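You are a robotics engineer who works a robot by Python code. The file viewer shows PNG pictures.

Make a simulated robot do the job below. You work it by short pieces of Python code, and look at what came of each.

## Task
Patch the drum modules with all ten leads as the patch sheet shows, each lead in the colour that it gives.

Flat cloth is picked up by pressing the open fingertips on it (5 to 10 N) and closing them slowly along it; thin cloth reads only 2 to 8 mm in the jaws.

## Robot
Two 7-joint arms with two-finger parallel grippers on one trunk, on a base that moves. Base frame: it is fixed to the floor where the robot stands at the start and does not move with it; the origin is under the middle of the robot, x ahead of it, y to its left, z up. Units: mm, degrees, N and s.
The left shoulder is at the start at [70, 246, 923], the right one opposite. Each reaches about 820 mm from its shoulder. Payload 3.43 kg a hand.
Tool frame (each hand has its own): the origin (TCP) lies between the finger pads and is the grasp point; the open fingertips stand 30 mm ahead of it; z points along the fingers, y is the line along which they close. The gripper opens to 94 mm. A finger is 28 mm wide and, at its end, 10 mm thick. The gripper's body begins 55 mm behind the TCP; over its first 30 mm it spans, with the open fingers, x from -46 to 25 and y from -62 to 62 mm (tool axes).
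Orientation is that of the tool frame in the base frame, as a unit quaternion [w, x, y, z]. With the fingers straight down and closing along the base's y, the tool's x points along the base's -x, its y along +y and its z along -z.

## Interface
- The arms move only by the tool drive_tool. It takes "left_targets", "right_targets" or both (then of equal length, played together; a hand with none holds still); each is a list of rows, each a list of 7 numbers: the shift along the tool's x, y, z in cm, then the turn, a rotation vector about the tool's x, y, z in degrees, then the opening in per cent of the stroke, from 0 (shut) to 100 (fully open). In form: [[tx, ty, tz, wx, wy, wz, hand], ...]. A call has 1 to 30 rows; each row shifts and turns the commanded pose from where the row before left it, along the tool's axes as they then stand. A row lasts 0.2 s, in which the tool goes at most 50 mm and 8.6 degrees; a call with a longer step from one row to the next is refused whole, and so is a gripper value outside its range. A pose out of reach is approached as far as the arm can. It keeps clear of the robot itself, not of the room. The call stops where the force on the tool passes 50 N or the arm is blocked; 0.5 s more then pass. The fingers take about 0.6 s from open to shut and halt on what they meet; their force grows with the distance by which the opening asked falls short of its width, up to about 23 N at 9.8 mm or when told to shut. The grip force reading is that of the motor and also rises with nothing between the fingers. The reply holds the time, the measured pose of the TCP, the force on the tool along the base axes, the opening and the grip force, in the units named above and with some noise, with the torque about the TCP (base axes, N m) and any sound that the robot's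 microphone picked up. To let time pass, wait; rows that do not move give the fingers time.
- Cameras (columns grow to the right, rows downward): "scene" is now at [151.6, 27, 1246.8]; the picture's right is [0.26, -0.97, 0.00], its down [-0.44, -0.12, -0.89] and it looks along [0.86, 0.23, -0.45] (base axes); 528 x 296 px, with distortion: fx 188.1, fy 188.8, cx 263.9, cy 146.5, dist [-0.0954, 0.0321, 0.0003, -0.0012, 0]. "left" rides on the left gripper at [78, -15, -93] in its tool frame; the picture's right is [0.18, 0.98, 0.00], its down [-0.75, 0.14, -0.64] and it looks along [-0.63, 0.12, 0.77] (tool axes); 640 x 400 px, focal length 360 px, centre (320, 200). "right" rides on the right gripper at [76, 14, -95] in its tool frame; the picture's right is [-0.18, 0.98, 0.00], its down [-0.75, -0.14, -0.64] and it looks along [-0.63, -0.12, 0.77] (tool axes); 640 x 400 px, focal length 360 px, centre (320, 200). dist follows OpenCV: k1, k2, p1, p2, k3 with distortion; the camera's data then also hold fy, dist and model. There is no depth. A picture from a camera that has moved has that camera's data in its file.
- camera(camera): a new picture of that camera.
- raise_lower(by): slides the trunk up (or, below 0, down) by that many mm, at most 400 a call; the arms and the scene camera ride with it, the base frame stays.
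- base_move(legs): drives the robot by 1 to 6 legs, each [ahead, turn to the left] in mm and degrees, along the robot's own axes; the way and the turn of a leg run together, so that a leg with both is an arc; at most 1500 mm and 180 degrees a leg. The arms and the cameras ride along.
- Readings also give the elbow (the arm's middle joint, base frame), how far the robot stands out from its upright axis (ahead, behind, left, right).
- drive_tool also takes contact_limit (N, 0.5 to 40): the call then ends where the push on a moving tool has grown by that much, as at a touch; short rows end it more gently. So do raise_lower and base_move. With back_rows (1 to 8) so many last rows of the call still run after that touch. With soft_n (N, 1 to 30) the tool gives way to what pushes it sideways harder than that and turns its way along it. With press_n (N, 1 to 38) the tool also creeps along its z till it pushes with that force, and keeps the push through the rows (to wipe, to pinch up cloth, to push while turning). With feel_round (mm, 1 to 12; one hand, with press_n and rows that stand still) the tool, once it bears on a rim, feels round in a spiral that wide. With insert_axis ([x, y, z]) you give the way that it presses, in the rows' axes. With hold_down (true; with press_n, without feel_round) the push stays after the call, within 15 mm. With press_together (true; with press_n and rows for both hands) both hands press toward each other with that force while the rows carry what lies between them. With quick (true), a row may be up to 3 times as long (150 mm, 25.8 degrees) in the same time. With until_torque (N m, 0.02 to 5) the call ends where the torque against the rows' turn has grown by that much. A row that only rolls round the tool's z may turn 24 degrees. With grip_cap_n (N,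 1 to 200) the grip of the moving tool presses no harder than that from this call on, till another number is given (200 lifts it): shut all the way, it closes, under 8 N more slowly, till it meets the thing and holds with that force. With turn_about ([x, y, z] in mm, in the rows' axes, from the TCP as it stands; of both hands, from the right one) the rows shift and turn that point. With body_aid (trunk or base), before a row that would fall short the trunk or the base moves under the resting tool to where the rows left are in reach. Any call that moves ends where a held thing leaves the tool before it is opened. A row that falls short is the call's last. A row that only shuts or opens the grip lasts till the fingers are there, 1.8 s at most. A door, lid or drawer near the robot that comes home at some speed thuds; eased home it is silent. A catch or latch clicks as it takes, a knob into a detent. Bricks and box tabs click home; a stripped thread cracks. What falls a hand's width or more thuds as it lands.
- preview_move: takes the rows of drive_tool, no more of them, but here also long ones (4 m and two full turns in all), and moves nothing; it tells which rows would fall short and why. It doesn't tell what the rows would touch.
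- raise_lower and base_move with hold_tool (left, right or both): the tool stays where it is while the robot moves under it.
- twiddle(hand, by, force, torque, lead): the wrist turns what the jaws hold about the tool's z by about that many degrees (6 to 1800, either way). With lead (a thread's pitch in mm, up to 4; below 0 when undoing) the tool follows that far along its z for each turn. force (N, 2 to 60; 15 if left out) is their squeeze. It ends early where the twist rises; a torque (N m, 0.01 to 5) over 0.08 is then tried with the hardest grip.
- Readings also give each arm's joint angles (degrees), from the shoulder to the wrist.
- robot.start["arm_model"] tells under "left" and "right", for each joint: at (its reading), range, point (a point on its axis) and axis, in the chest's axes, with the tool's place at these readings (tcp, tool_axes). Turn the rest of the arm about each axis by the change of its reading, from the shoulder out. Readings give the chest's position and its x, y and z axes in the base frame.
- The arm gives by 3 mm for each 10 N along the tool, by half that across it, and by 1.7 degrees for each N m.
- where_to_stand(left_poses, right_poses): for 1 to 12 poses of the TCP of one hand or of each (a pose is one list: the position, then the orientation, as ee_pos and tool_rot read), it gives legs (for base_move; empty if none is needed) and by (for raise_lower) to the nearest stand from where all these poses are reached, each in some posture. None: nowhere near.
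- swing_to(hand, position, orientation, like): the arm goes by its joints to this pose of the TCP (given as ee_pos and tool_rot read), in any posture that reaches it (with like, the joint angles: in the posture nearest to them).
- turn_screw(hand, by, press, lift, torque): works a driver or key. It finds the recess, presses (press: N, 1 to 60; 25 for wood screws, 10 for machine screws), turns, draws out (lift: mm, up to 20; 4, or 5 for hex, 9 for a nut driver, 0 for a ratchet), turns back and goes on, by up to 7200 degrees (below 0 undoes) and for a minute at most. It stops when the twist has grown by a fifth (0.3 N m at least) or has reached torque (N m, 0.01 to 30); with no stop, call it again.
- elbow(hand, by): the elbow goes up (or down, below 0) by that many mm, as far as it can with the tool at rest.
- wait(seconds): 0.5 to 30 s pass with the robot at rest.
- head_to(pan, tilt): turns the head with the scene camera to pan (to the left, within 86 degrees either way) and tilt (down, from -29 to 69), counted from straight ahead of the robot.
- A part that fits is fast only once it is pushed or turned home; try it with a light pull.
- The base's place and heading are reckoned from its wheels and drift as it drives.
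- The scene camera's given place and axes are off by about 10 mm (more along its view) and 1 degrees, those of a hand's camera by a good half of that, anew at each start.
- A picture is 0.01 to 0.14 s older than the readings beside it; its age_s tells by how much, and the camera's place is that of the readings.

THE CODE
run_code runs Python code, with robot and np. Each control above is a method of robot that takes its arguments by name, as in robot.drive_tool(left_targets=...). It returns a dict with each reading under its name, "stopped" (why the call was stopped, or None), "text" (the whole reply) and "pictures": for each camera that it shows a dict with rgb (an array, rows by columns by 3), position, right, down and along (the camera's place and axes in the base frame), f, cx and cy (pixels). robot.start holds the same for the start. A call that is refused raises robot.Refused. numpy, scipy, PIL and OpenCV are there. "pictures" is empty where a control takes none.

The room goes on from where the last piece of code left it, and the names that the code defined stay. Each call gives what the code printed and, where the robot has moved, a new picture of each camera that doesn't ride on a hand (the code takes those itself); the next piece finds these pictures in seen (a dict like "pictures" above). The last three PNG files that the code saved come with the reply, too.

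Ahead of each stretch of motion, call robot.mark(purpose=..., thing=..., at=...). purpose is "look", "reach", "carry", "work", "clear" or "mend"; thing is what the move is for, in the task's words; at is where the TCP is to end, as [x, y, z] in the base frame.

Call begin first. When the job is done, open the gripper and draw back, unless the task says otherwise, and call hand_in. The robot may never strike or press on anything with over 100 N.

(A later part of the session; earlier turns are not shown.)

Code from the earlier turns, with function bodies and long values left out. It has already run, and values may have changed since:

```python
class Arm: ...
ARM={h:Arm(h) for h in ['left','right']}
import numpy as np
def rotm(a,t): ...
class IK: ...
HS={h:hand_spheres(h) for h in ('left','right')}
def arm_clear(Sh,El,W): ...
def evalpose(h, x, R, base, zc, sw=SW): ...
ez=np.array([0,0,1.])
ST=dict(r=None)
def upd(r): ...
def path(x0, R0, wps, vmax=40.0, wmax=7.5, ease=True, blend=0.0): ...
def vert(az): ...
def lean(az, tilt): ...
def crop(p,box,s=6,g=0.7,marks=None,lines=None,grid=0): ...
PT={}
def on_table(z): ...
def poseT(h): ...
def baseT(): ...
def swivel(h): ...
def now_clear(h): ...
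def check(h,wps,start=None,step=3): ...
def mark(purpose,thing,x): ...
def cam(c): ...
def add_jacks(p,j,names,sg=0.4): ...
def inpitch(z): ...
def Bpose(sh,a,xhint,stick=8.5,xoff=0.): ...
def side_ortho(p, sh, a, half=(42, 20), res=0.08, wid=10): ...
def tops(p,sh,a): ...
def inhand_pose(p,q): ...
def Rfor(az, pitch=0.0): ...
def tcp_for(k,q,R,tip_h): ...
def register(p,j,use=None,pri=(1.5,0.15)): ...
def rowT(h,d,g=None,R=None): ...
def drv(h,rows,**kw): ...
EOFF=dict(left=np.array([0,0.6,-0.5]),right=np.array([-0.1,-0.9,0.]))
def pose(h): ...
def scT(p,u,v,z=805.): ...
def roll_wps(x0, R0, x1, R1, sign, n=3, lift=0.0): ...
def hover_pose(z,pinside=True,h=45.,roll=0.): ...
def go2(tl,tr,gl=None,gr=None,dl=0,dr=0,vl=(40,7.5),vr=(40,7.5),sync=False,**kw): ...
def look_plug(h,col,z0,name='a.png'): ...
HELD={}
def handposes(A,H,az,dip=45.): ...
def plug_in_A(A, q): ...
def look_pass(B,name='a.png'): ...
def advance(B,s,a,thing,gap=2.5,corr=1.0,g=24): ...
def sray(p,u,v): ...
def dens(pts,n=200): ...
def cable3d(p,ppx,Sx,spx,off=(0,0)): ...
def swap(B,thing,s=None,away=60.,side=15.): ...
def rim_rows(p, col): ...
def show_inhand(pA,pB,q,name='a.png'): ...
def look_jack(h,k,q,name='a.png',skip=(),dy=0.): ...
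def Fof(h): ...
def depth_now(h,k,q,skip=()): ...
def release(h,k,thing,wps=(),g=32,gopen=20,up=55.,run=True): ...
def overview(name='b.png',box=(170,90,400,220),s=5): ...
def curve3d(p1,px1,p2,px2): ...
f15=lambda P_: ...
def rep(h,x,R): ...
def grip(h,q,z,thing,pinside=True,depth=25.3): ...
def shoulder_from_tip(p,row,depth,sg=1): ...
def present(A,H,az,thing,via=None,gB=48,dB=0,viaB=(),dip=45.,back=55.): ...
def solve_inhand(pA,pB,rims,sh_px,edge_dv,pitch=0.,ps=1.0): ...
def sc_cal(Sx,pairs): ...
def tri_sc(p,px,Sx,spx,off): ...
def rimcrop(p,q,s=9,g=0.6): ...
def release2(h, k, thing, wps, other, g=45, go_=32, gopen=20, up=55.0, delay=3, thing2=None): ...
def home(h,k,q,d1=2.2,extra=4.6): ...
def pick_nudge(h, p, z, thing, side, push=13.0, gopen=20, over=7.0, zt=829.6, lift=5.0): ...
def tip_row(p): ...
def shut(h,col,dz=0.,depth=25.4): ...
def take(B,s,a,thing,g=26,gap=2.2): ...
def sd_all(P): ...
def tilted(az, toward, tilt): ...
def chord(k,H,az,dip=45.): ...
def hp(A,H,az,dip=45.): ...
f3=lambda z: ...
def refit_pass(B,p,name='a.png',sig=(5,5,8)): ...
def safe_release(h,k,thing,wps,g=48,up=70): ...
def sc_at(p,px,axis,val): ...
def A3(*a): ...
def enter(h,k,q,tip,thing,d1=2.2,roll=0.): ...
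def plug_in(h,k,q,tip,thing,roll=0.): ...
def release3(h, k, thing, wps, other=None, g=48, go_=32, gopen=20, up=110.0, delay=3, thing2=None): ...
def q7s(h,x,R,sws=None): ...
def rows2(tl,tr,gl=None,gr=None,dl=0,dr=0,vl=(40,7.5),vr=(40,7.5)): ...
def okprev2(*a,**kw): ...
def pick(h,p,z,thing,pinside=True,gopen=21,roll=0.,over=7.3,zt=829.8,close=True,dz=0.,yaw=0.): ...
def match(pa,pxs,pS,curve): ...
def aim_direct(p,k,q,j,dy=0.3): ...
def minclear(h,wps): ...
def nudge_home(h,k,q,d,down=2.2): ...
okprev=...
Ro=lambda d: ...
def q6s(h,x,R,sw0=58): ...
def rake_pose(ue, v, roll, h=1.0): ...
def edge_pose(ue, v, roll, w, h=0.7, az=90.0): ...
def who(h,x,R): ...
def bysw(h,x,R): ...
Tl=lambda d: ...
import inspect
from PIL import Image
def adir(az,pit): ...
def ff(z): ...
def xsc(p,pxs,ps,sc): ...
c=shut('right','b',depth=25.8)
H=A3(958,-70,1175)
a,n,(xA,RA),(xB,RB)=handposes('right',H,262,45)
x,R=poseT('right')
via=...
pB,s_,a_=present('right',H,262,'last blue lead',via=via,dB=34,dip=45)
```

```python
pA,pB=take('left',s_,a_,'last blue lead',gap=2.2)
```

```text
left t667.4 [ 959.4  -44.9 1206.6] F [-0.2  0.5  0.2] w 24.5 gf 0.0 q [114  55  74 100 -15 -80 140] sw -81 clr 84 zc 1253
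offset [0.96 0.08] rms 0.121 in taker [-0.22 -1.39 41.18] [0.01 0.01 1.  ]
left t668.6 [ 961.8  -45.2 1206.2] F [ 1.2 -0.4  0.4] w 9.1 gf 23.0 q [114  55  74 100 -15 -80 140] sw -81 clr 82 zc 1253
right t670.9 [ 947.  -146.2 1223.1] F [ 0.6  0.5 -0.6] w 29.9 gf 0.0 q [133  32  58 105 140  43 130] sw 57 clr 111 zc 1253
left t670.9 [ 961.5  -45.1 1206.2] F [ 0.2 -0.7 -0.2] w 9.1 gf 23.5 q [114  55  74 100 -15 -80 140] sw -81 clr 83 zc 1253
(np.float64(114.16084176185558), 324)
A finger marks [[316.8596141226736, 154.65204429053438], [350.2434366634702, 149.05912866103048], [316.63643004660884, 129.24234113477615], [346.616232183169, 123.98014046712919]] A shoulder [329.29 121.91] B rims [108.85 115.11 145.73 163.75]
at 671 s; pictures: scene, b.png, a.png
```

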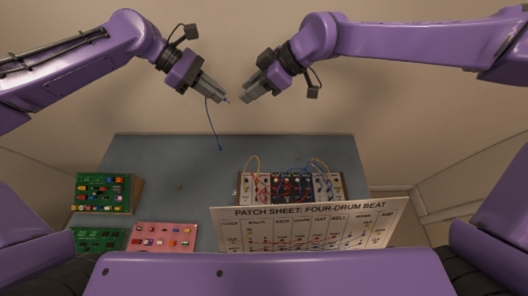

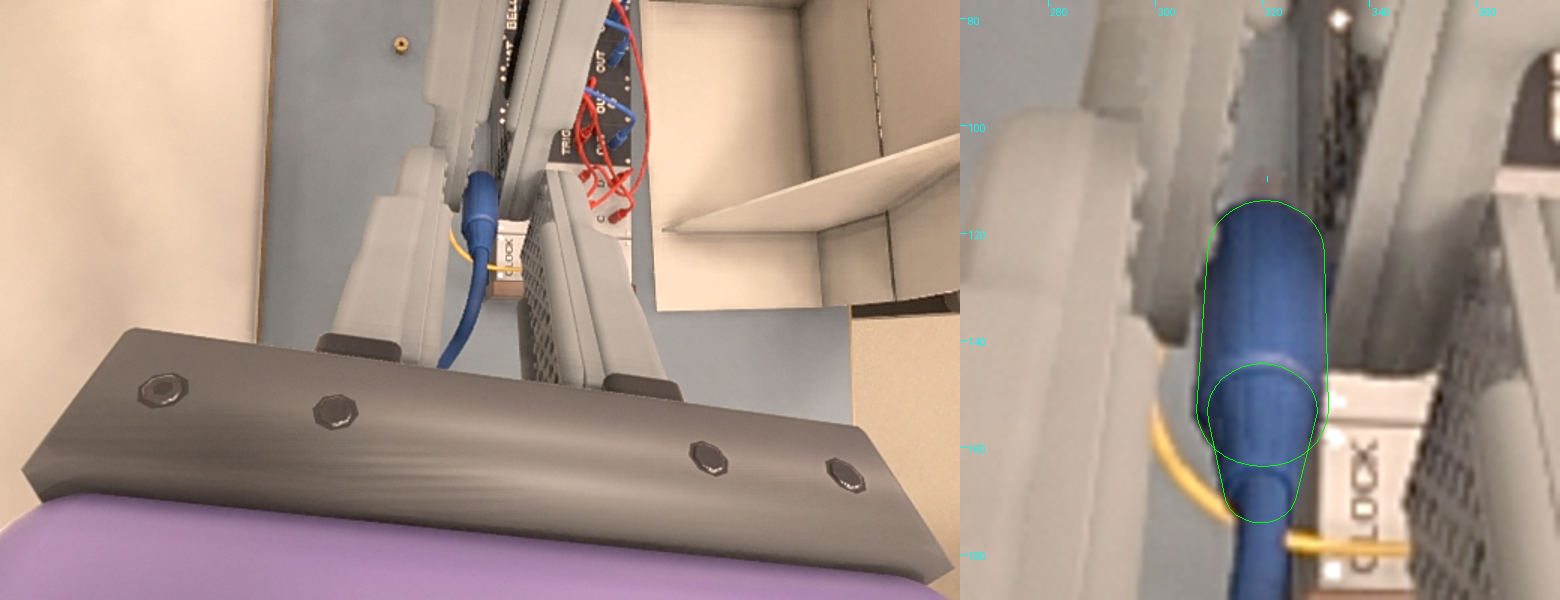

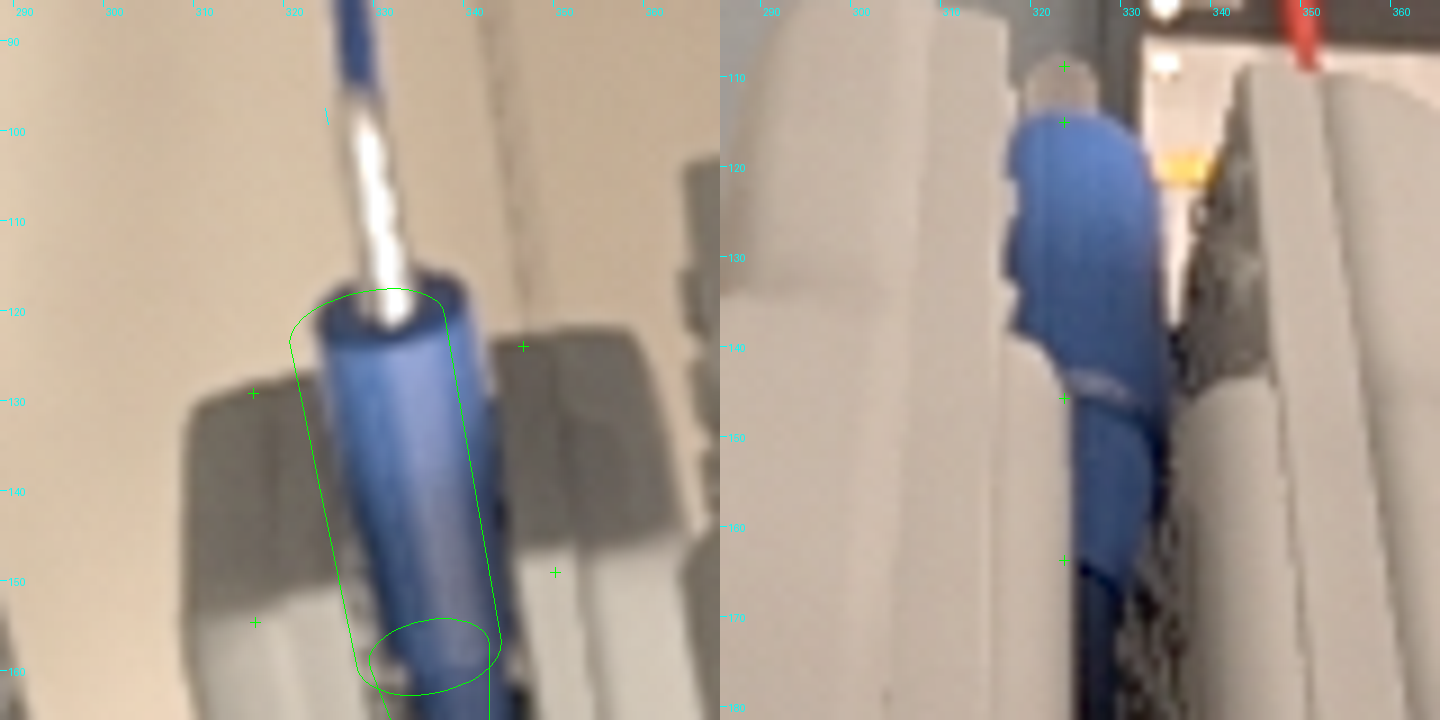

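```python
q=solve_inhand(pA,pB,[108.0,113.8,144.7,163.8],119.7,-2.3)
k='SO';print(PT[k])
ps=cam('scene');pr=cam('right');crop(ps,(185,85,265,165),10,grid=10).save('a.png');Image.fromarray(pr['rgb']).resize((960,600)).save('b.png')
for z_ in (820,850,880): print(scT(ps,220,151,z_))
for az in (170,185,200,215,230):
    Ri=Rfor(az,q[2]);xh=tcp_for(k,q,Ri,9);print(az,xh.round(1),who('left',xh-[0,0,23],Ri),q7s('left',xh,Ri))
```

```text
in hand [ 0.47 40.65  0.55] res [-0.82  0.65  0.53 -0.98  0.12  0.55]
[ 787.03 -258.31  845.65]
[1013.99   18.33  820.  ]
[996.23  10.18 850.  ]
[978.47   2.02 880.  ]
170 [ 787.1 -258.3  909.5] (47.298309911060215, 'sheet', [0.0, 0.0, -190.0, 62.0]) -119:122(c42 m29) -102:120(c42 m29) -84:118(c42 m25) -66:113(c42 m19) -48:107(c42 m10) -29:95(c36 m0)
185 [ 787.1 -258.3  909.5] (47.26711638893697, 'sheet', [0.0, 0.0, -190.0, 62.0]) -119:137(c42 m29) -102:135(c42 m29) -84:133(c42 m25) -66:128(c42 m18) -48:122(c42 m10) -29:110(c36 m0)
200 [ 787.1 -258.3  909.5] (47.33946533865364, 'sheet', [0.0, 0.0, -190.0, 62.0]) -119:152(c42 m19) -102:150(c42 m21) -84:148(c42 m23) -66:143(c42 m18) -48:137(c42 m10) -29:125(c36 m0)
215 [ 787.1 -258.3  909.5] (47.51042629884974, 'sheet', [0.0, 0.0, -190.0, 62.0]) -119:167(c43 m4) -102:165(c43 m6) -84:163(c43 m8) -66:158(c43 m13) -48:151(c42 m10) -29:140(c36 m0)
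230 [ 787.1 -258.2  909.5] (47.76834856261378, 'sheet', [0.0, 0.0, -190.0, 62.0]) -59:171(c43 m0) -42:163(c41 m7)
at 671 s; pictures: a.png, b.png
```

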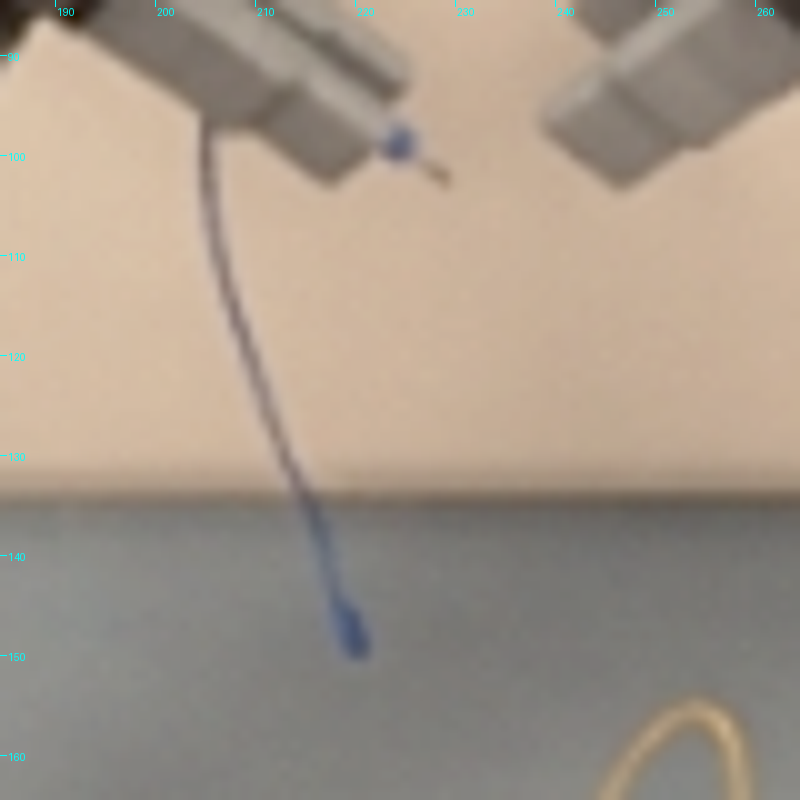

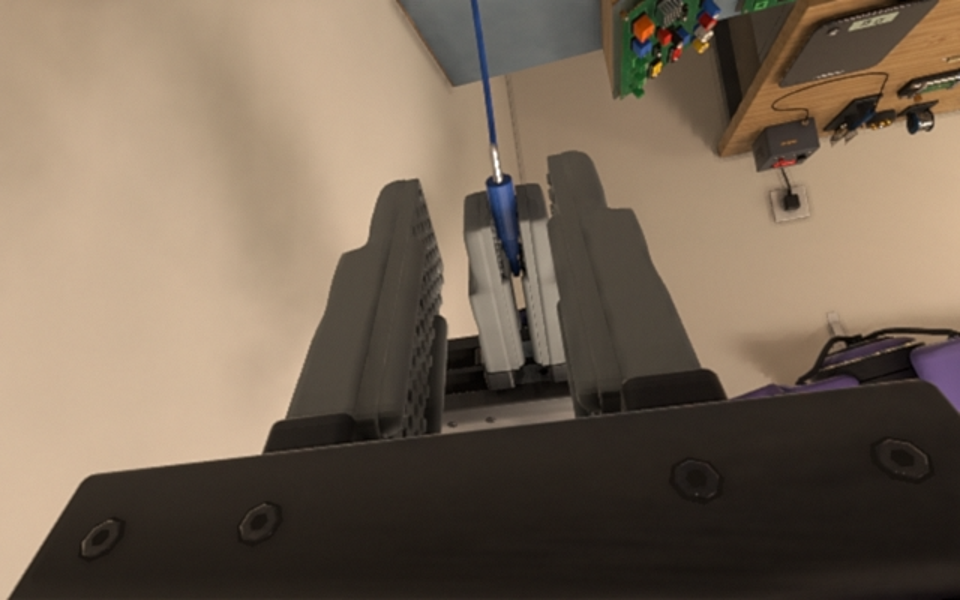

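```python
az=195
Ri=Rfor(az,q[2]);xh=tcp_for(k,q,Ri,9)
wL=[(A3(960,-105,1190),tilted(236,255,25)),(A3(958,-172,1135),tilted(207,225,8)),(A3(935,-192,1092),tilted(198,190,4)),(A3(875,-226,1065),tilted(az,180,7)),(A3(820,-251,1030),tilted(az,180,11)),(A3(797,-257,978),tilted(az,180,8)),(xh+[3,0,34],tilted(az,180,4)),(xh+[0,0,15],tilted(az,180,1.5)),(xh,Ri)]
RBw=hp('left',A3(900,-200,1017),65,50)[2][1]
wR=[(A3(948,-260,1235),lean(-80,-30)),(A3(942,-380,1225),lean(-30,-10)),(A3(915,-440,1195),tilted(25,65,15)),(A3(885,-430,1160),RBw)]
okprev('left',wL);okprev('right',wR);print(minclear('left',wL),minclear('right',wR))
okprev2(wL,wR,dl=2,vl=(30,7.5))
for x_,R_ in wR: print(q7s('right',x_,R_))
```

```text
left preview: left hand would fall short: row 9, 10, 11, 12, 13, 14, 15, 16, 17, 18 (row 9: the arm would meet the other arm; short by 18.0 mm and 7.0 degrees; another posture of the arm reaches the last pose; with body_aid the robot looks for a place from which the rows are in reach)
right preview: every row is in reach
(np.float64(30.7), 31, 39) (np.float64(73.2), 21, 49)
preview2: every row is in reach
29:77(c100 m2) 48:90(c100 m22) 66:100(c100 m38) 84:105(c90 m45) 102:106(c56 m36) 119:100(c19 m15)
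18:17(c94 m9) 36:28(c94 m14) 54:34(c94 m24) 72:36(c94 m40) 90:31(c87 m29) 108:13(c54 m1)
59:-16(c117 m2) 78:-13(c117 m20) 96:-16(c100 m27) 114:-26(c71 m3)
90:-53(c117 m14)
at 671 s; pictures: scene
```

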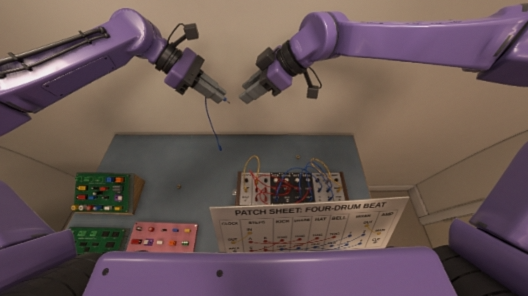

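```python
for x_,R_ in [(A3(900,-400,1110),RBw),(A3(920,-400,1110),RBw),(A3(925,-410,1110),tilted(65,65,25)),(A3(930,-420,1100),tilted(65,65,15))]:
    print(x_,q7s('right',x_,R_))
wR=[(A3(950,-260,1232),lean(-80,-30)),(A3(952,-370,1205),lean(-30,-10)),(A3(942,-420,1155),tilted(20,65,10)),(A3(925,-410,1110),tilted(65,65,25))]
okprev('right',wR);print(minclear('right',wR));okprev2(wL,wR,dl=2,vl=(30,7.5))
for x_,R_ in wR: print(q7s('right',x_,R_))
# hand-to-hand gap along the joint move
xl,Rl=poseT('left');xr,Rr=poseT('right')
PL=[(xl,Rl,0)]*2+path(xl,Rl,wL,30,7.5);PR=path(xr,Rr,wR,40,7.5)
def hgap(a_,b_):
    A_=HS['left'];B_=HS['right'];pa=A_[:,:3]@a_[1].T+a_[0];pb=B_[:,:3]@b_[1].T+b_[0]
    return (np.linalg.norm(pa[:,None]-pb[None],axis=2)-A_[:,3][:,None]-B_[:,3][None]).min()
print([int(hgap(PL[min(i,len(PL)-1)],PR[min(i,len(PR)-1)])) for i in range(max(len(PL),len(PR)))])
```

```text
[ 900. -400. 1110.] 18:-127(c117 m2) 90:-47(c102 m14)
[ 920. -400. 1110.] 18:-125(c117 m5) 54:-68(c117 m3) 72:-52(c117 m8) 90:-47(c109 m18)
[ 925. -410. 1110.] 29:-76(c117 m4) 48:-55(c117 m8) 66:-46(c117 m16) 84:-44(c107 m22) 102:-48(c89 m15)
[ 930. -420. 1100.] 18:-77(c117 m1) 36:-57(c117 m10) 54:-47(c117 m16) 72:-44(c113 m25) 90:-47(c95 m25) 108:-55(c69 m11)
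right preview: every row is in reach
(np.float64(60.4), 24, 47)
preview2: every row is in reach
29:77(c98 m2) 48:90(c98 m22) 66:100(c98 m38) 84:105(c89 m45) 102:105(c56 m36) 119:100(c18 m15)
18:20(c84 m12) 36:30(c84 m18) 54:36(c84 m28) 72:38(c84 m43) 90:34(c80 m32) 108:18(c48 m7)
18:-29(c117 m5) 36:-14(c117 m8) 54:-6(c117 m15) 72:-3(c113 m31) 90:-7(c94 m31) 108:-16(c63 m20)
29:-76(c117 m4) 48:-55(c117 m8) 66:-46(c117 m16) 84:-44(c107 m22) 102:-48(c89 m15)
[119, 144, 156, 152, 138, 125, 114, 104, 97, 92, 90, 92, 87, 81, 78, 77, 80, 85, 90, 96, 107, 121, 125, 120, 118]
at 671 s; pictures: scene
```

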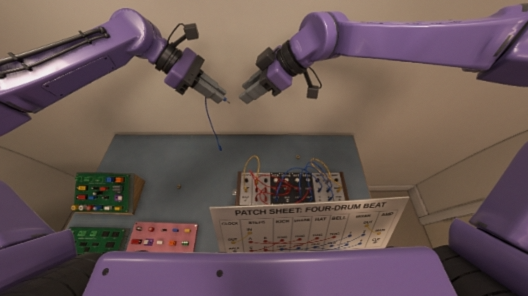

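```python
wR=[(A3(950,-260,1232),lean(-80,-30)),(A3(952,-370,1205),lean(-30,-10)),(A3(944,-418,1150),tilted(20,65,6)),(A3(930,-415,1100),tilted(65,65,15))]
if okprev2(wL,wR,dl=2,vl=(30,7.5)):
    mark('carry','last blue lead',xh);go2(wL,wR,gl=0,gr=48,dl=2,vl=(30,7.5))
    pJ,tip,j=look_jack('left',k,q,dy=0.0);print(tip)
    crop(cam('scene'),(230,130,350,210),9,grid=10).save('c.png')
```

```text
preview2: every row is in reach
left t676.3 [ 784.5 -258.7  909.6] F [ 0.1 -0.8  0.5] w 9.1 gf 23.3 q [ 98  -4  60 102 -70 -69 138] sw -65 clr 45 zc 1250
right t676.3 [ 931.  -414.7 1100.8] F [-0.3  0.1 -0.5] w 44.4 gf 0.0 q [138  63  42 118  91  75 -44] sw 71 clr 111 zc 1250
{'HALF': ([1.1, -0.8], 0.64)}
aim SO [ 0.2 -1.6] 0.88
used ['HALF', 'SO'] e [ 0.16  1.54 -0.58 -0.05  0.    0.26] rms 0.09 tip-jack [-2.2   0.12  9.7 ] axis [-0.01  0.   -1.  ] front row 113.9 model [107.5 114.  145.  163.2]
[-2.2   0.12  9.7 ]
at 677 s; pictures: scene, a.png, c.png
```

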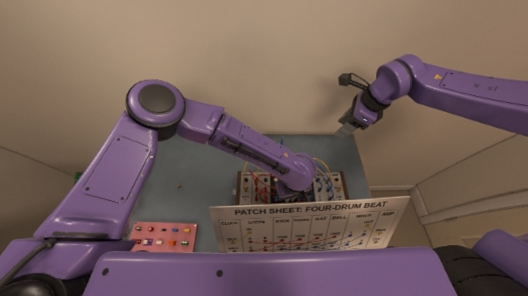

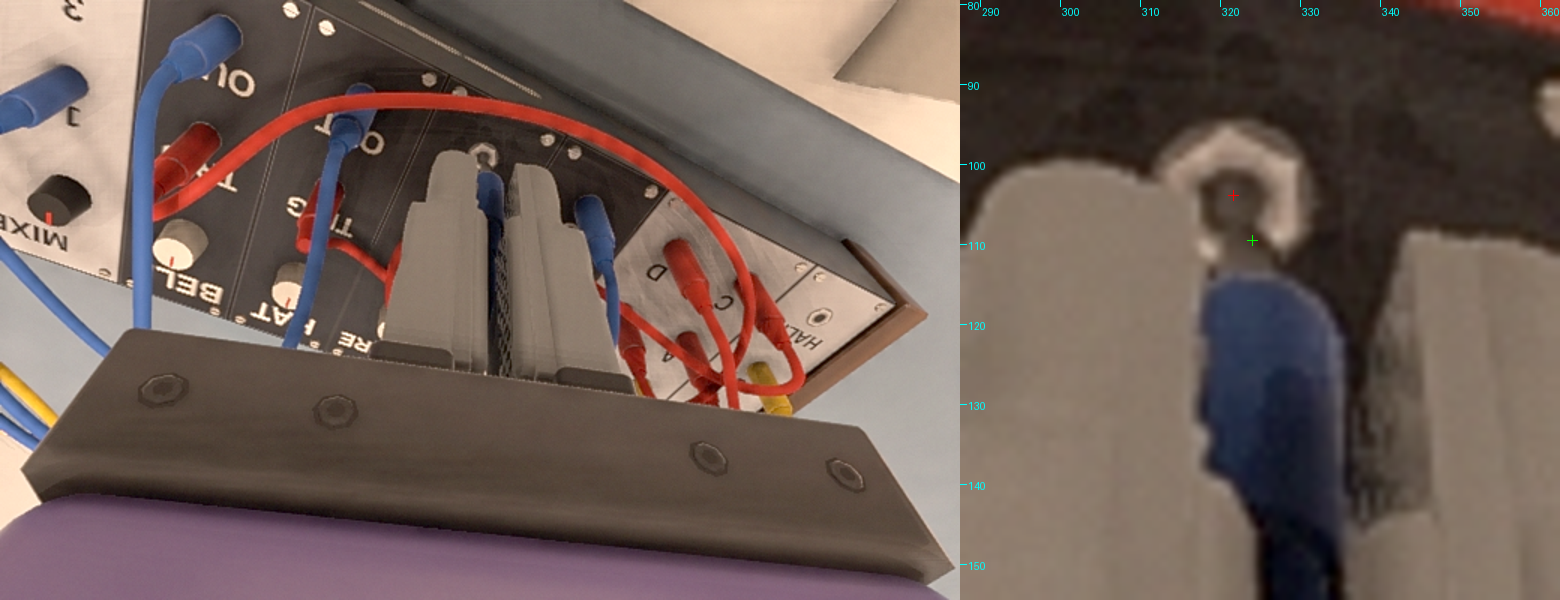

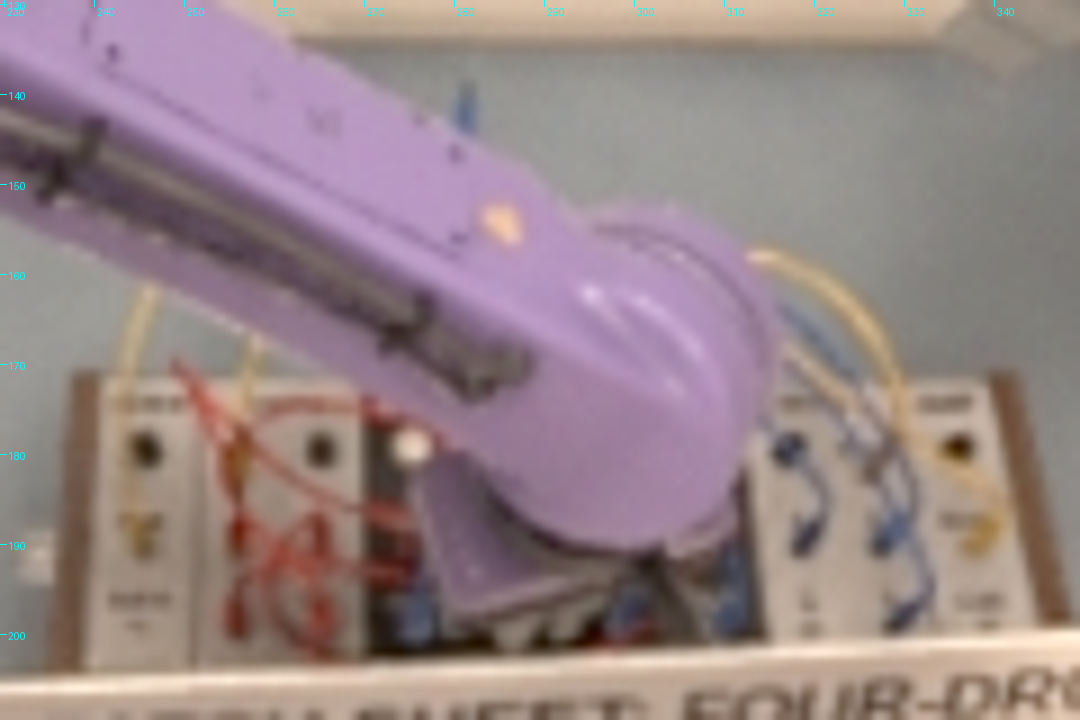

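```python
print(aim_direct(pJ,k,q,j,0.0))
ok=plug_in('left',k,q,tip,'last blue lead')
ps=cam('scene');pr=cam('right');crop(ps,(250,125,330,185),12,grid=10).save('b.png');Image.fromarray(pr['rgb']).resize((1280,800),Image.LANCZOS).save('a.png')
print(scT(ps,281,140))
```

```text
[-2.4   0.02 10.32]
left t678.8 [ 787.1 -257.5  898.9] F [-0.1  0.8  0. ] w 9.1 gf 22.8 q [ 97  -5  58 101 -70 -68 137] sw -65 clr 53 zc 1250
  mean F [-0.71 -0.37  0.37]
  tip-jack [-0.31  0.08 -2.13] ['HALF'] front row 114.2
left t680.5 [ 787.  -258.9  886.4] F [-2.6  1.4 12.7] w 9.1 gf 22.8 q [ 96  -6  57 100 -72 -66 137] sw -64 clr 58 zc 1249
   >> None ['heard: snap']
  mean F [-0.76  2.49 13.1 ]
  tip-jack [ -0.51  -0.16 -13.52] ['HALF'] front row 114.0
HOME
[1079.06 -252.99  805.  ]
at 681 s; pictures: scene, c.png, b.png, a.png
```

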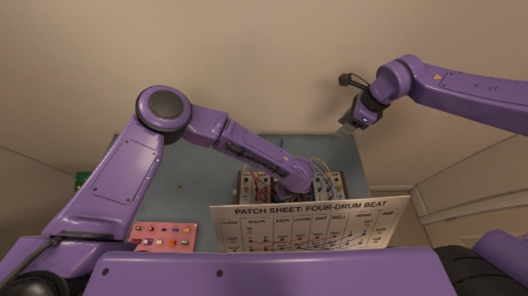

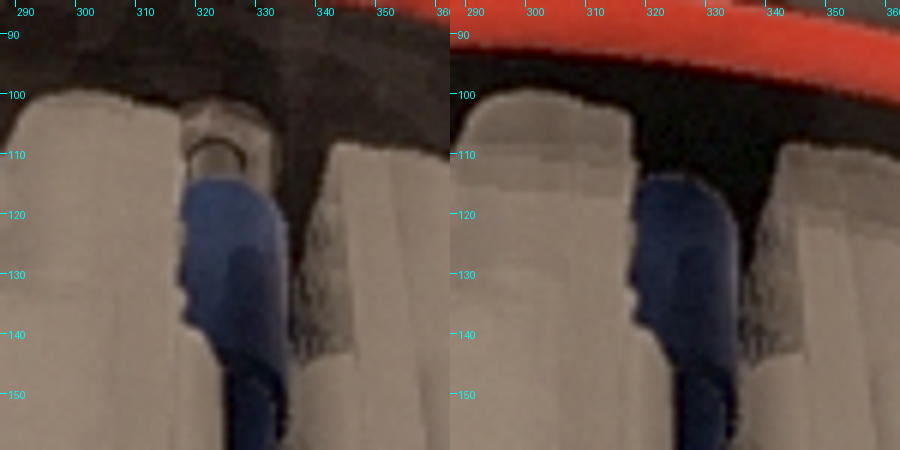

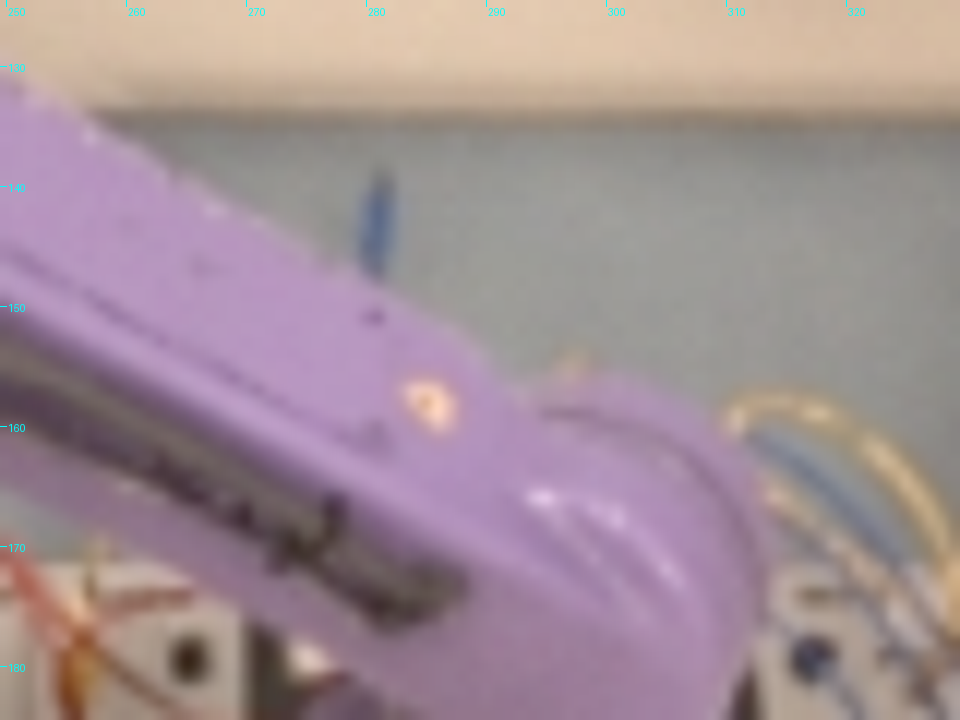

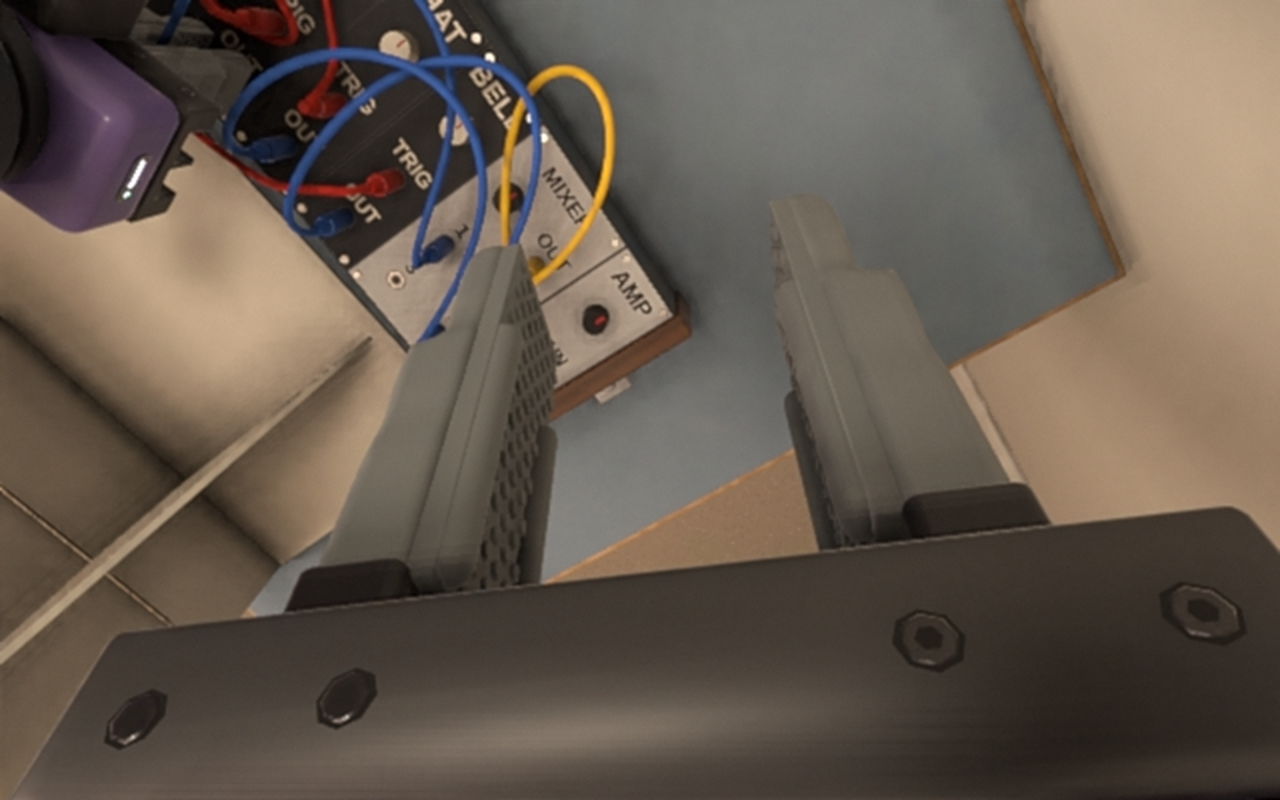

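```python
x,R=poseT('left')
wL=[(x+[1,0,22],R),(x+[10,0,62],tilted(195,180,5)),(x+[34,6,122],tilted(190,180,8)),(A3(875,-200,1065),vert(150)),(A3(940,-130,1055),lean(102,-5)),(A3(985,-85,1020),lean(62,-12))]
print(minclear('left',wL))
r=release3('left','SO','last blue lead',wL,None,g=24)
ps=cam('scene');pl=cam('left');crop(ps,(230,125,350,210),9,grid=10).save('b.png');Image.fromarray(pl['rgb']).resize((1280,800),Image.LANCZOS).save('a.png')
```

```text
(np.float64(35.0), 9, 42)
left preview: every row is in reach
left t686.4 [ 985.   -84.6 1018.2] F [-0.   0.5 -0.2] w 23.0 gf 0.0 q [  79   34   96   90  -56 -102  -31] sw -97 clr 59 zc 1250
at 686 s; pictures: scene, b.png, a.png
```

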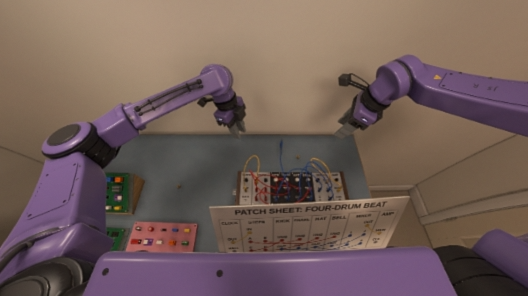

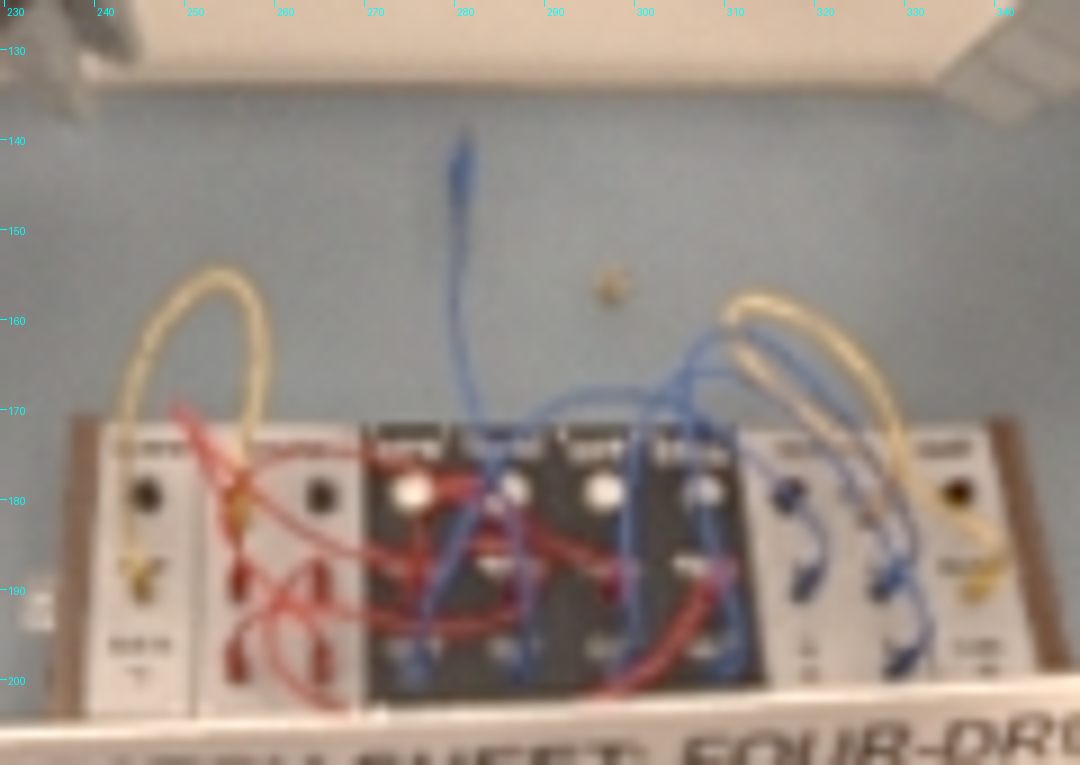

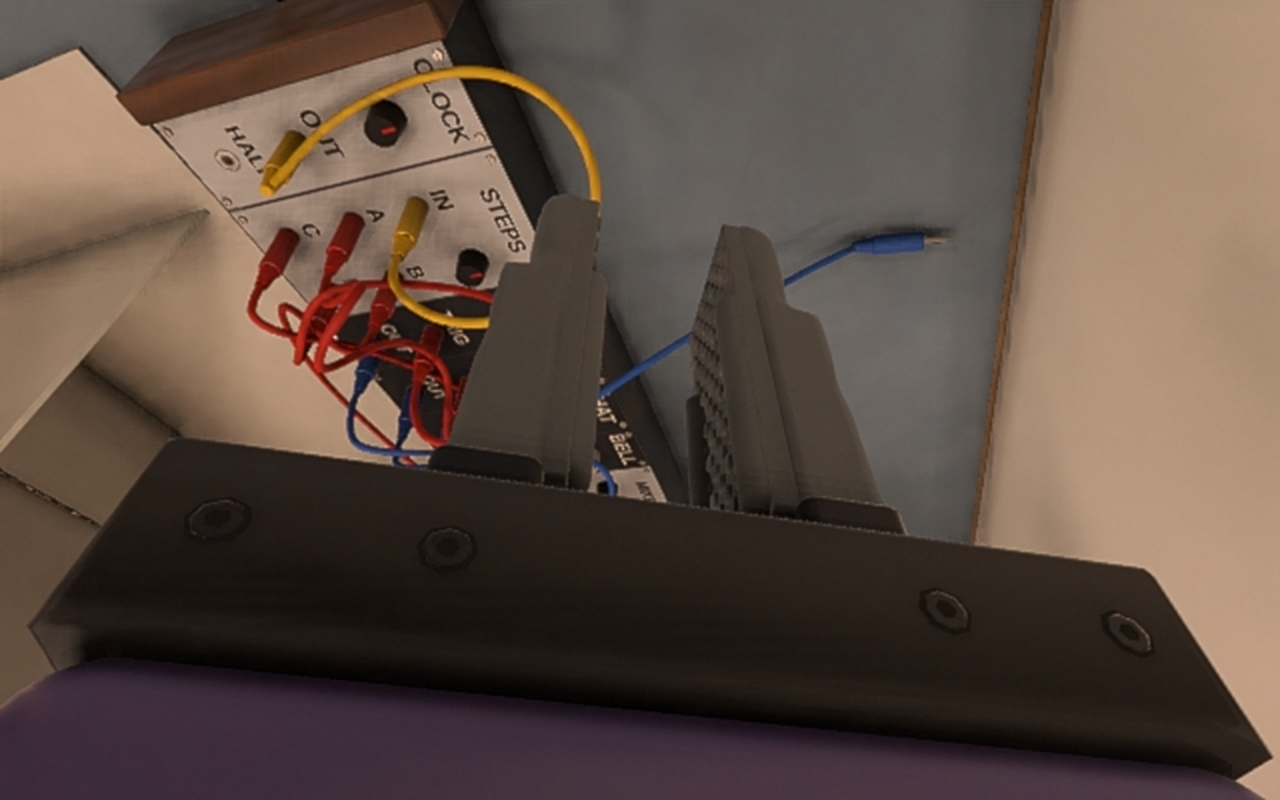

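```python
pL,zL=look_plug('left','b',np.array([1075,-251,-3.]),name='b.png');print(zL)
def slide_pose(z,pit=30.,back=20.,gap=0.9):
    sh,a=on_table(z);R=tilted(z[2],z[2],pit);c_=R@np.array([-14,0,30.])
    x=sh-back*a-c_;x[2]=800+gap-c_[2];return x,R
for pit in (26,30,34):
    for z_ in (zL,A3(1005,-185,62)):
        x_,R_=slide_pose(z_,pit);print(pit,x_.round(),who('right',x_,R_),q7s('right',x_,R_))
print('wall gap of hand', [round(1121-(HS['right'][:,:3]@slide_pose(zL,p_)[1].T+slide_pose(zL,p_)[0])[:,0].__add__(HS['right'][:,3]).max(),1) for p_ in (26,30,34)])
xh,Rh=hover_pose(A3(1005,-185,62),h=0);print(who('left',xh,Rh),q7s('left',xh,Rh))
print(EOFF)
```

```text
plug [1067.8  -257.73   -8.65] rms 0.081 moved [-7.2  -6.73 -5.65]
[1067.8  -257.73   -8.65]
26 [1047. -255.  834.] (19.157204411904104, 'wall', [86.0, 16.0, -103.0, 24.0]) 18:100(c50 m12) 36:93(c39 m23) 54:84(c22 m33)
26 [ 995. -203.  834.] (30.72962873088182, 'case', [-38.0, -42.0, -63.0, 8.0]) 18:-100(c55 m17) 42:-4(c38 m32) 59:-1(c19 m42)
30 [1045. -254.  834.] (30.50035028933098, 'wall', [86.0, 16.0, -103.0, 24.0]) 18:113(c50 m12) 36:102(c39 m23) 54:91(c22 m33)
30 [ 994. -205.  834.] (25.72708146413772, 'case', [-38.0, -42.0, -63.0, 8.0]) 18:-138(c54 m18) 36:-15(c43 m30) 54:3(c26 m41)
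34 [1043. -254.  834.] (41.94032100813047, 'wall', [86.0, 16.0, -103.0, 24.0]) 18:123(c50 m11) 36:110(c38 m22) 54:97(c21 m33)
34 [ 993. -207.  834.] (20.601350227187663, 'case', [-38.0, -42.0, -63.0, 8.0]) 18:-158(c53 m13) 36:-170(c41 m1) 54:11(c24 m42)
wall gap of hand [np.float64(20.2), np.float64(31.5), np.float64(42.9)]
(49.94843484189175, 'wall', [0.0, 0.0, -190.0, 62.0]) -119:-37(c56 m26) -102:-37(c56 m27) -84:-38(c56 m26) -66:-42(c56 m22) -48:-48(c56 m16) -29:-57(c56 m9)
{'left': array([ 0. ,  0.6, -0.5]), 'right': array([-0.1, -0.9,  0. ])}
at 686 s; pictures: b.png
```

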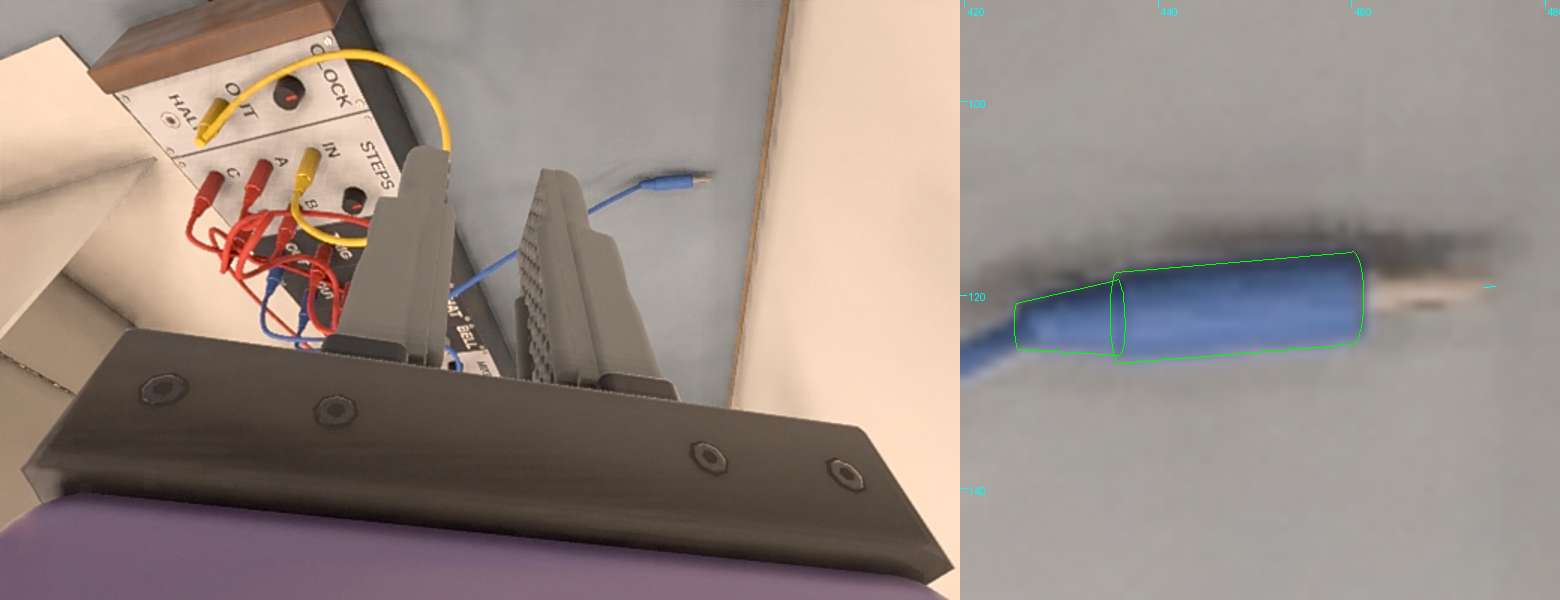

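```python
PIT=28.
xg,Rg=slide_pose(zL,PIT);xs,Rs=slide_pose(A3(1005,-185,60),PIT)
xhov=xg-Rg[:,2]*48
wR=[(A3(975,-330,1010),tilted(28,20,22)),(xg-Rg[:,2]*110+[8,0,0],tilted(-4,-6,PIT)),(xhov,Rg)]
okprev('right',wR);print(minclear('right',wR))
sl=[(xg,Rg),(xg+[-6,6,7],tilted(0,0,PIT)),((xg+xs)/2+[0,0,8],tilted(27,27,PIT)),(xs+[2,-3,5],tilted(56,56,PIT)),(xs,Rs)]
okprev('right',wR+sl)
for x_,R_ in wR+sl: print(x_.round(),bysw('right',x_,R_))
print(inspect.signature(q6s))
for x_,R_ in wR+sl: print(q6s('right',x_,R_))
```

```text
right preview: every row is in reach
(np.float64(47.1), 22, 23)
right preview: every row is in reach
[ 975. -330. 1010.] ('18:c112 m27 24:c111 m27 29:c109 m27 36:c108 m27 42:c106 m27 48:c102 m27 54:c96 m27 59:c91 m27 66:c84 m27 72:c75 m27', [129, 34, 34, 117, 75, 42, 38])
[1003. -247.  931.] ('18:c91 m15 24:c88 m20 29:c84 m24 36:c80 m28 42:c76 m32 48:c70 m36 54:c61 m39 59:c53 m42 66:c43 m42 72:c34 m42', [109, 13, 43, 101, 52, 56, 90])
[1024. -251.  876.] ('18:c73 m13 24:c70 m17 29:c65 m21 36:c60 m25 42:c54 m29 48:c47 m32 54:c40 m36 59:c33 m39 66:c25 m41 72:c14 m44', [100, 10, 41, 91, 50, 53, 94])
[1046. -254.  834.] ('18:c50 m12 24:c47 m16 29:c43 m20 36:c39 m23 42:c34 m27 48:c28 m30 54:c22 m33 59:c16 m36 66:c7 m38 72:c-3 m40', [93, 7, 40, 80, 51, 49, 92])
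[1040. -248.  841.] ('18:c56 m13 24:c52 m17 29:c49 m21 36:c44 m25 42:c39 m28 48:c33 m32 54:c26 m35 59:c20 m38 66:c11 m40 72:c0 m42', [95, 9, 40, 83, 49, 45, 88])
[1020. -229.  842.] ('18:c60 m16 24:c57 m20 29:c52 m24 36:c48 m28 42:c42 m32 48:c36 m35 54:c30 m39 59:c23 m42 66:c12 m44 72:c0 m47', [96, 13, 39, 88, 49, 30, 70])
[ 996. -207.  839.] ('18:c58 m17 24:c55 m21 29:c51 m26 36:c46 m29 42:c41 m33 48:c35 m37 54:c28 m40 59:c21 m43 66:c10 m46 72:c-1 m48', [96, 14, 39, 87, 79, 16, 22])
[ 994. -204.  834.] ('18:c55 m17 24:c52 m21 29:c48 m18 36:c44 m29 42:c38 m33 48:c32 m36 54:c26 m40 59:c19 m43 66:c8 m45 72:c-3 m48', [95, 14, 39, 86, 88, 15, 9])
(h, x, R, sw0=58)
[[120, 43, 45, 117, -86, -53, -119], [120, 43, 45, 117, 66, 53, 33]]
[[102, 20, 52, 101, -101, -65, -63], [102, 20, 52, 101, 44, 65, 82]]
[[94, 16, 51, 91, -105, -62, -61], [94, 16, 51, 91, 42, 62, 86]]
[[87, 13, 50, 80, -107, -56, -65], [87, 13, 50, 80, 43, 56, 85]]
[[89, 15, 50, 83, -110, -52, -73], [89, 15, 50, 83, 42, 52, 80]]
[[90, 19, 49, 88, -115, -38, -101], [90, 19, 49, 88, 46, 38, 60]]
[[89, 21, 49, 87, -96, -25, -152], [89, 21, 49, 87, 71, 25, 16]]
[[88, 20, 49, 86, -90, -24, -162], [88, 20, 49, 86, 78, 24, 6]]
at 686 s; pictures: scene
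```

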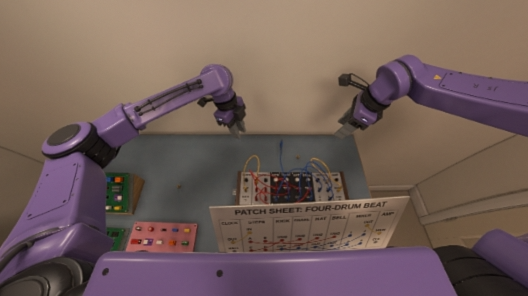

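```python
print([m for m in dir(Arm) if not m.startswith('__')])
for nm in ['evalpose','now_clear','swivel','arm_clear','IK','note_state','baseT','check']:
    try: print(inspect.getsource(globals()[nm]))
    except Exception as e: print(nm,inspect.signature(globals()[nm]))
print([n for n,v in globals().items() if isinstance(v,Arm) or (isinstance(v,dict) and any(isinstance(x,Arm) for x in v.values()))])
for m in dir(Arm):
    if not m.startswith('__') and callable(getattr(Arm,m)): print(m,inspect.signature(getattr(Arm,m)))
```

```text
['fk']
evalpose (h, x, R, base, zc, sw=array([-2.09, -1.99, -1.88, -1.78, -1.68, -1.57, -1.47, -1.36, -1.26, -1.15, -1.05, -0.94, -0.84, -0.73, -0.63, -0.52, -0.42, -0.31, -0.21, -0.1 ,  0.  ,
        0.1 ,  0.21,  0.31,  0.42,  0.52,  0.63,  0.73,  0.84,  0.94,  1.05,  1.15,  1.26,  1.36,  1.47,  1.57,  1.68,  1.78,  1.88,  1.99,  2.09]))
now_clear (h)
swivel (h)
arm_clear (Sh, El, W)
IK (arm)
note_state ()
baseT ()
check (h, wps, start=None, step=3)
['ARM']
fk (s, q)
at 686 s; pictures: none, as the robot has not moved
```

```python
A_=ARM['right'];print(vars(A_).keys());
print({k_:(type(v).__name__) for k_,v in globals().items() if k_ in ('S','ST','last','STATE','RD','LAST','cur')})
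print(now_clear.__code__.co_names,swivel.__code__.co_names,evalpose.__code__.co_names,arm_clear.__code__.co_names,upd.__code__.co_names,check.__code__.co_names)
o=A_.fk(np.radians([138,63,42,118,91,75,-44]));print(len(o),[np.shape(v) for v in o]);print(o[0],poseT('right')[0],baseT())
```

```text
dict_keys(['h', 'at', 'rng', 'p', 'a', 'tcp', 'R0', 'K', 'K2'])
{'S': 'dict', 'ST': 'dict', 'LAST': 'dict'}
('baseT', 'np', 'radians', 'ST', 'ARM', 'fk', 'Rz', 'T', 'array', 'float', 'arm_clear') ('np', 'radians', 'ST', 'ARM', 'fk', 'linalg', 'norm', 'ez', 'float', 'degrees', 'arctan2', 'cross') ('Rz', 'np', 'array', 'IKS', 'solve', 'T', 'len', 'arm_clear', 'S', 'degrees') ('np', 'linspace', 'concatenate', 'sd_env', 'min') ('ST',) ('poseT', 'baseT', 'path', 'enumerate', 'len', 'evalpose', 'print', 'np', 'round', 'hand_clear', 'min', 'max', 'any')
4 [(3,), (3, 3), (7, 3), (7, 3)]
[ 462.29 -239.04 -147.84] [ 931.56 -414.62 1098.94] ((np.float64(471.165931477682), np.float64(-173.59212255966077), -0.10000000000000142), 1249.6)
at 686 s; pictures: none, as the robot has not moved
```

```python
from scipy.spatial.transform import Rotation as Rot_
def simarm(h,q0,x0,R0,wps,show=4):
    A_=ARM[h];b,zc=baseT();Rb=rotm(ez,np.radians(b[2]));o_=A3(b[0],b[1],zc);q_=np.radians(np.array(q0,float));out=[]
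    for x_,R_,_ in path(x0,R0,wps,10,2):
        for it in range(3):
            t,Rt,P,Ax=A_.fk(q_)
            e=np.r_[(Rb.T@(x_-o_)-t)/1000,Rot_.from_matrix(Rb.T@R_@Rt.T).as_rotvec()]
            J=np.r_[np.cross(Ax,t-P).T/1000,Ax.T]
            q_=q_+J.T@np.linalg.solve(J@J.T+1e-5*np.eye(6),e)
        t,Rt,P,Ax=A_.fk(q_);W=P@Rb.T+o_
        out.append((x_,np.degrees(q_),float(np.min(arm_clear(W[1][None],W[3][None],W[5][None])))))
    for x_,qq,c_ in out[::-1][::max(1,len(out)//show)][::-1]: print(x_.round(),qq.round().astype(int),round(c_))
    return out
try:
    x0=A3(785.7,-298.4,887);R0=vert(172)
    o=simarm('right',[123,4,24,129,75,26,-69],x0,R0,[(x0+[10,0,62],tilted(172,180,5)),(x0+[34,-8,118],tilted(165,180,8)),(A3(862,-380,1055),vert(112)),(A3(895,-500,1030),vert(52)),(A3(905,-551,945),vert(8)),(A3(904,-551,875),vert(0))],2)
    print();o=simarm('right',[138,63,42,118,91,75,-44],*poseT('right'),wR+sl,10)
except Exception as e:
    import traceback;traceback.print_exc()
```

```text
[ 873. -420. 1047.] [155  28  11 127 118  49 -66] 115
[ 904. -551.  875.] [125  27  -5 105 139  23   3] 94

[ 935. -408. 1092.] [137  62  42 119  90  72 -38] 110
[ 953. -373. 1055.] [129  55  43 120  82  60  -7] 103
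[ 971. -338. 1018.] [122  45  45 118  69  54  26] 94
[ 986. -298.  980.] [113  34  48 113  55  56  56] 79
[1000. -257.  941.] [105  22  51 104  46  63  78] 60
[1024. -251.  876.] [94 16 50 91 42 61 86] 33
[1042. -250.  839.] [88 14 50 83 42 53 81] 19
[1030. -239.  841.] [90 17 49 87 43 44 72] 23
[1018. -227.  842.] [91 18 47 88 48 35 60] 27
[1005. -215.  840.] [94 16 43 88 60 24 43] 32
[ 994. -204.  834.] [94 14 40 86 87 16  9] 32
at 686 s; pictures: none, as the robot has not moved
```

```python
q0=[138,63,42,118,91,75,-44];x0,R0=poseT('right')
tail=[(xg-Rg[:,2]*85+[6,-8,0],tilted(-6,-8,PIT)),(xhov,Rg),(xg,Rg)]
for pre in ([(A3(1000,-400,980),tilted(30,20,15))],[(A3(1005,-420,960),tilted(40,40,8)),(A3(1010,-340,920),tilted(10,10,20))],[(A3(960,-400,1060),tilted(10,0,20)),(A3(995,-330,970),tilted(-8,-8,28))],[(A3(985,-330,1000),tilted(65,65,25)),(A3(1000,-270,930),tilted(35,35,28))]):
    simarm('right',q0,x0,R0,pre+tail,1);print()
print(ST['right'].keys() if 'right' in ST else ST.keys())
for qq in ([128,50,35,118,95,62,-50],): pass
print(bysw('right',x0,R0))
```

```text
[1046. -254.  834.] [88 13 50 80 43 56 85] 17

[1046. -254.  834.] [89 12 48 80 45 55 86] 19

[1046. -254.  834.] [87 13 50 80 43 56 85] 17

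[1046. -254.  834.] [86 14 53 80 41 58 83] 13

dict_keys(['r'])
('18:c115 m1 24:c115 m9 29:c115 m10 36:c115 m11 42:c115 m12 48:c115 m14 54:c115 m17 59:c115 m21 66:c113 m25 72:c110 m25', [155, 45, 18, 118, 117, 56, -49])
at 686 s; pictures: none, as the robot has not moved
```

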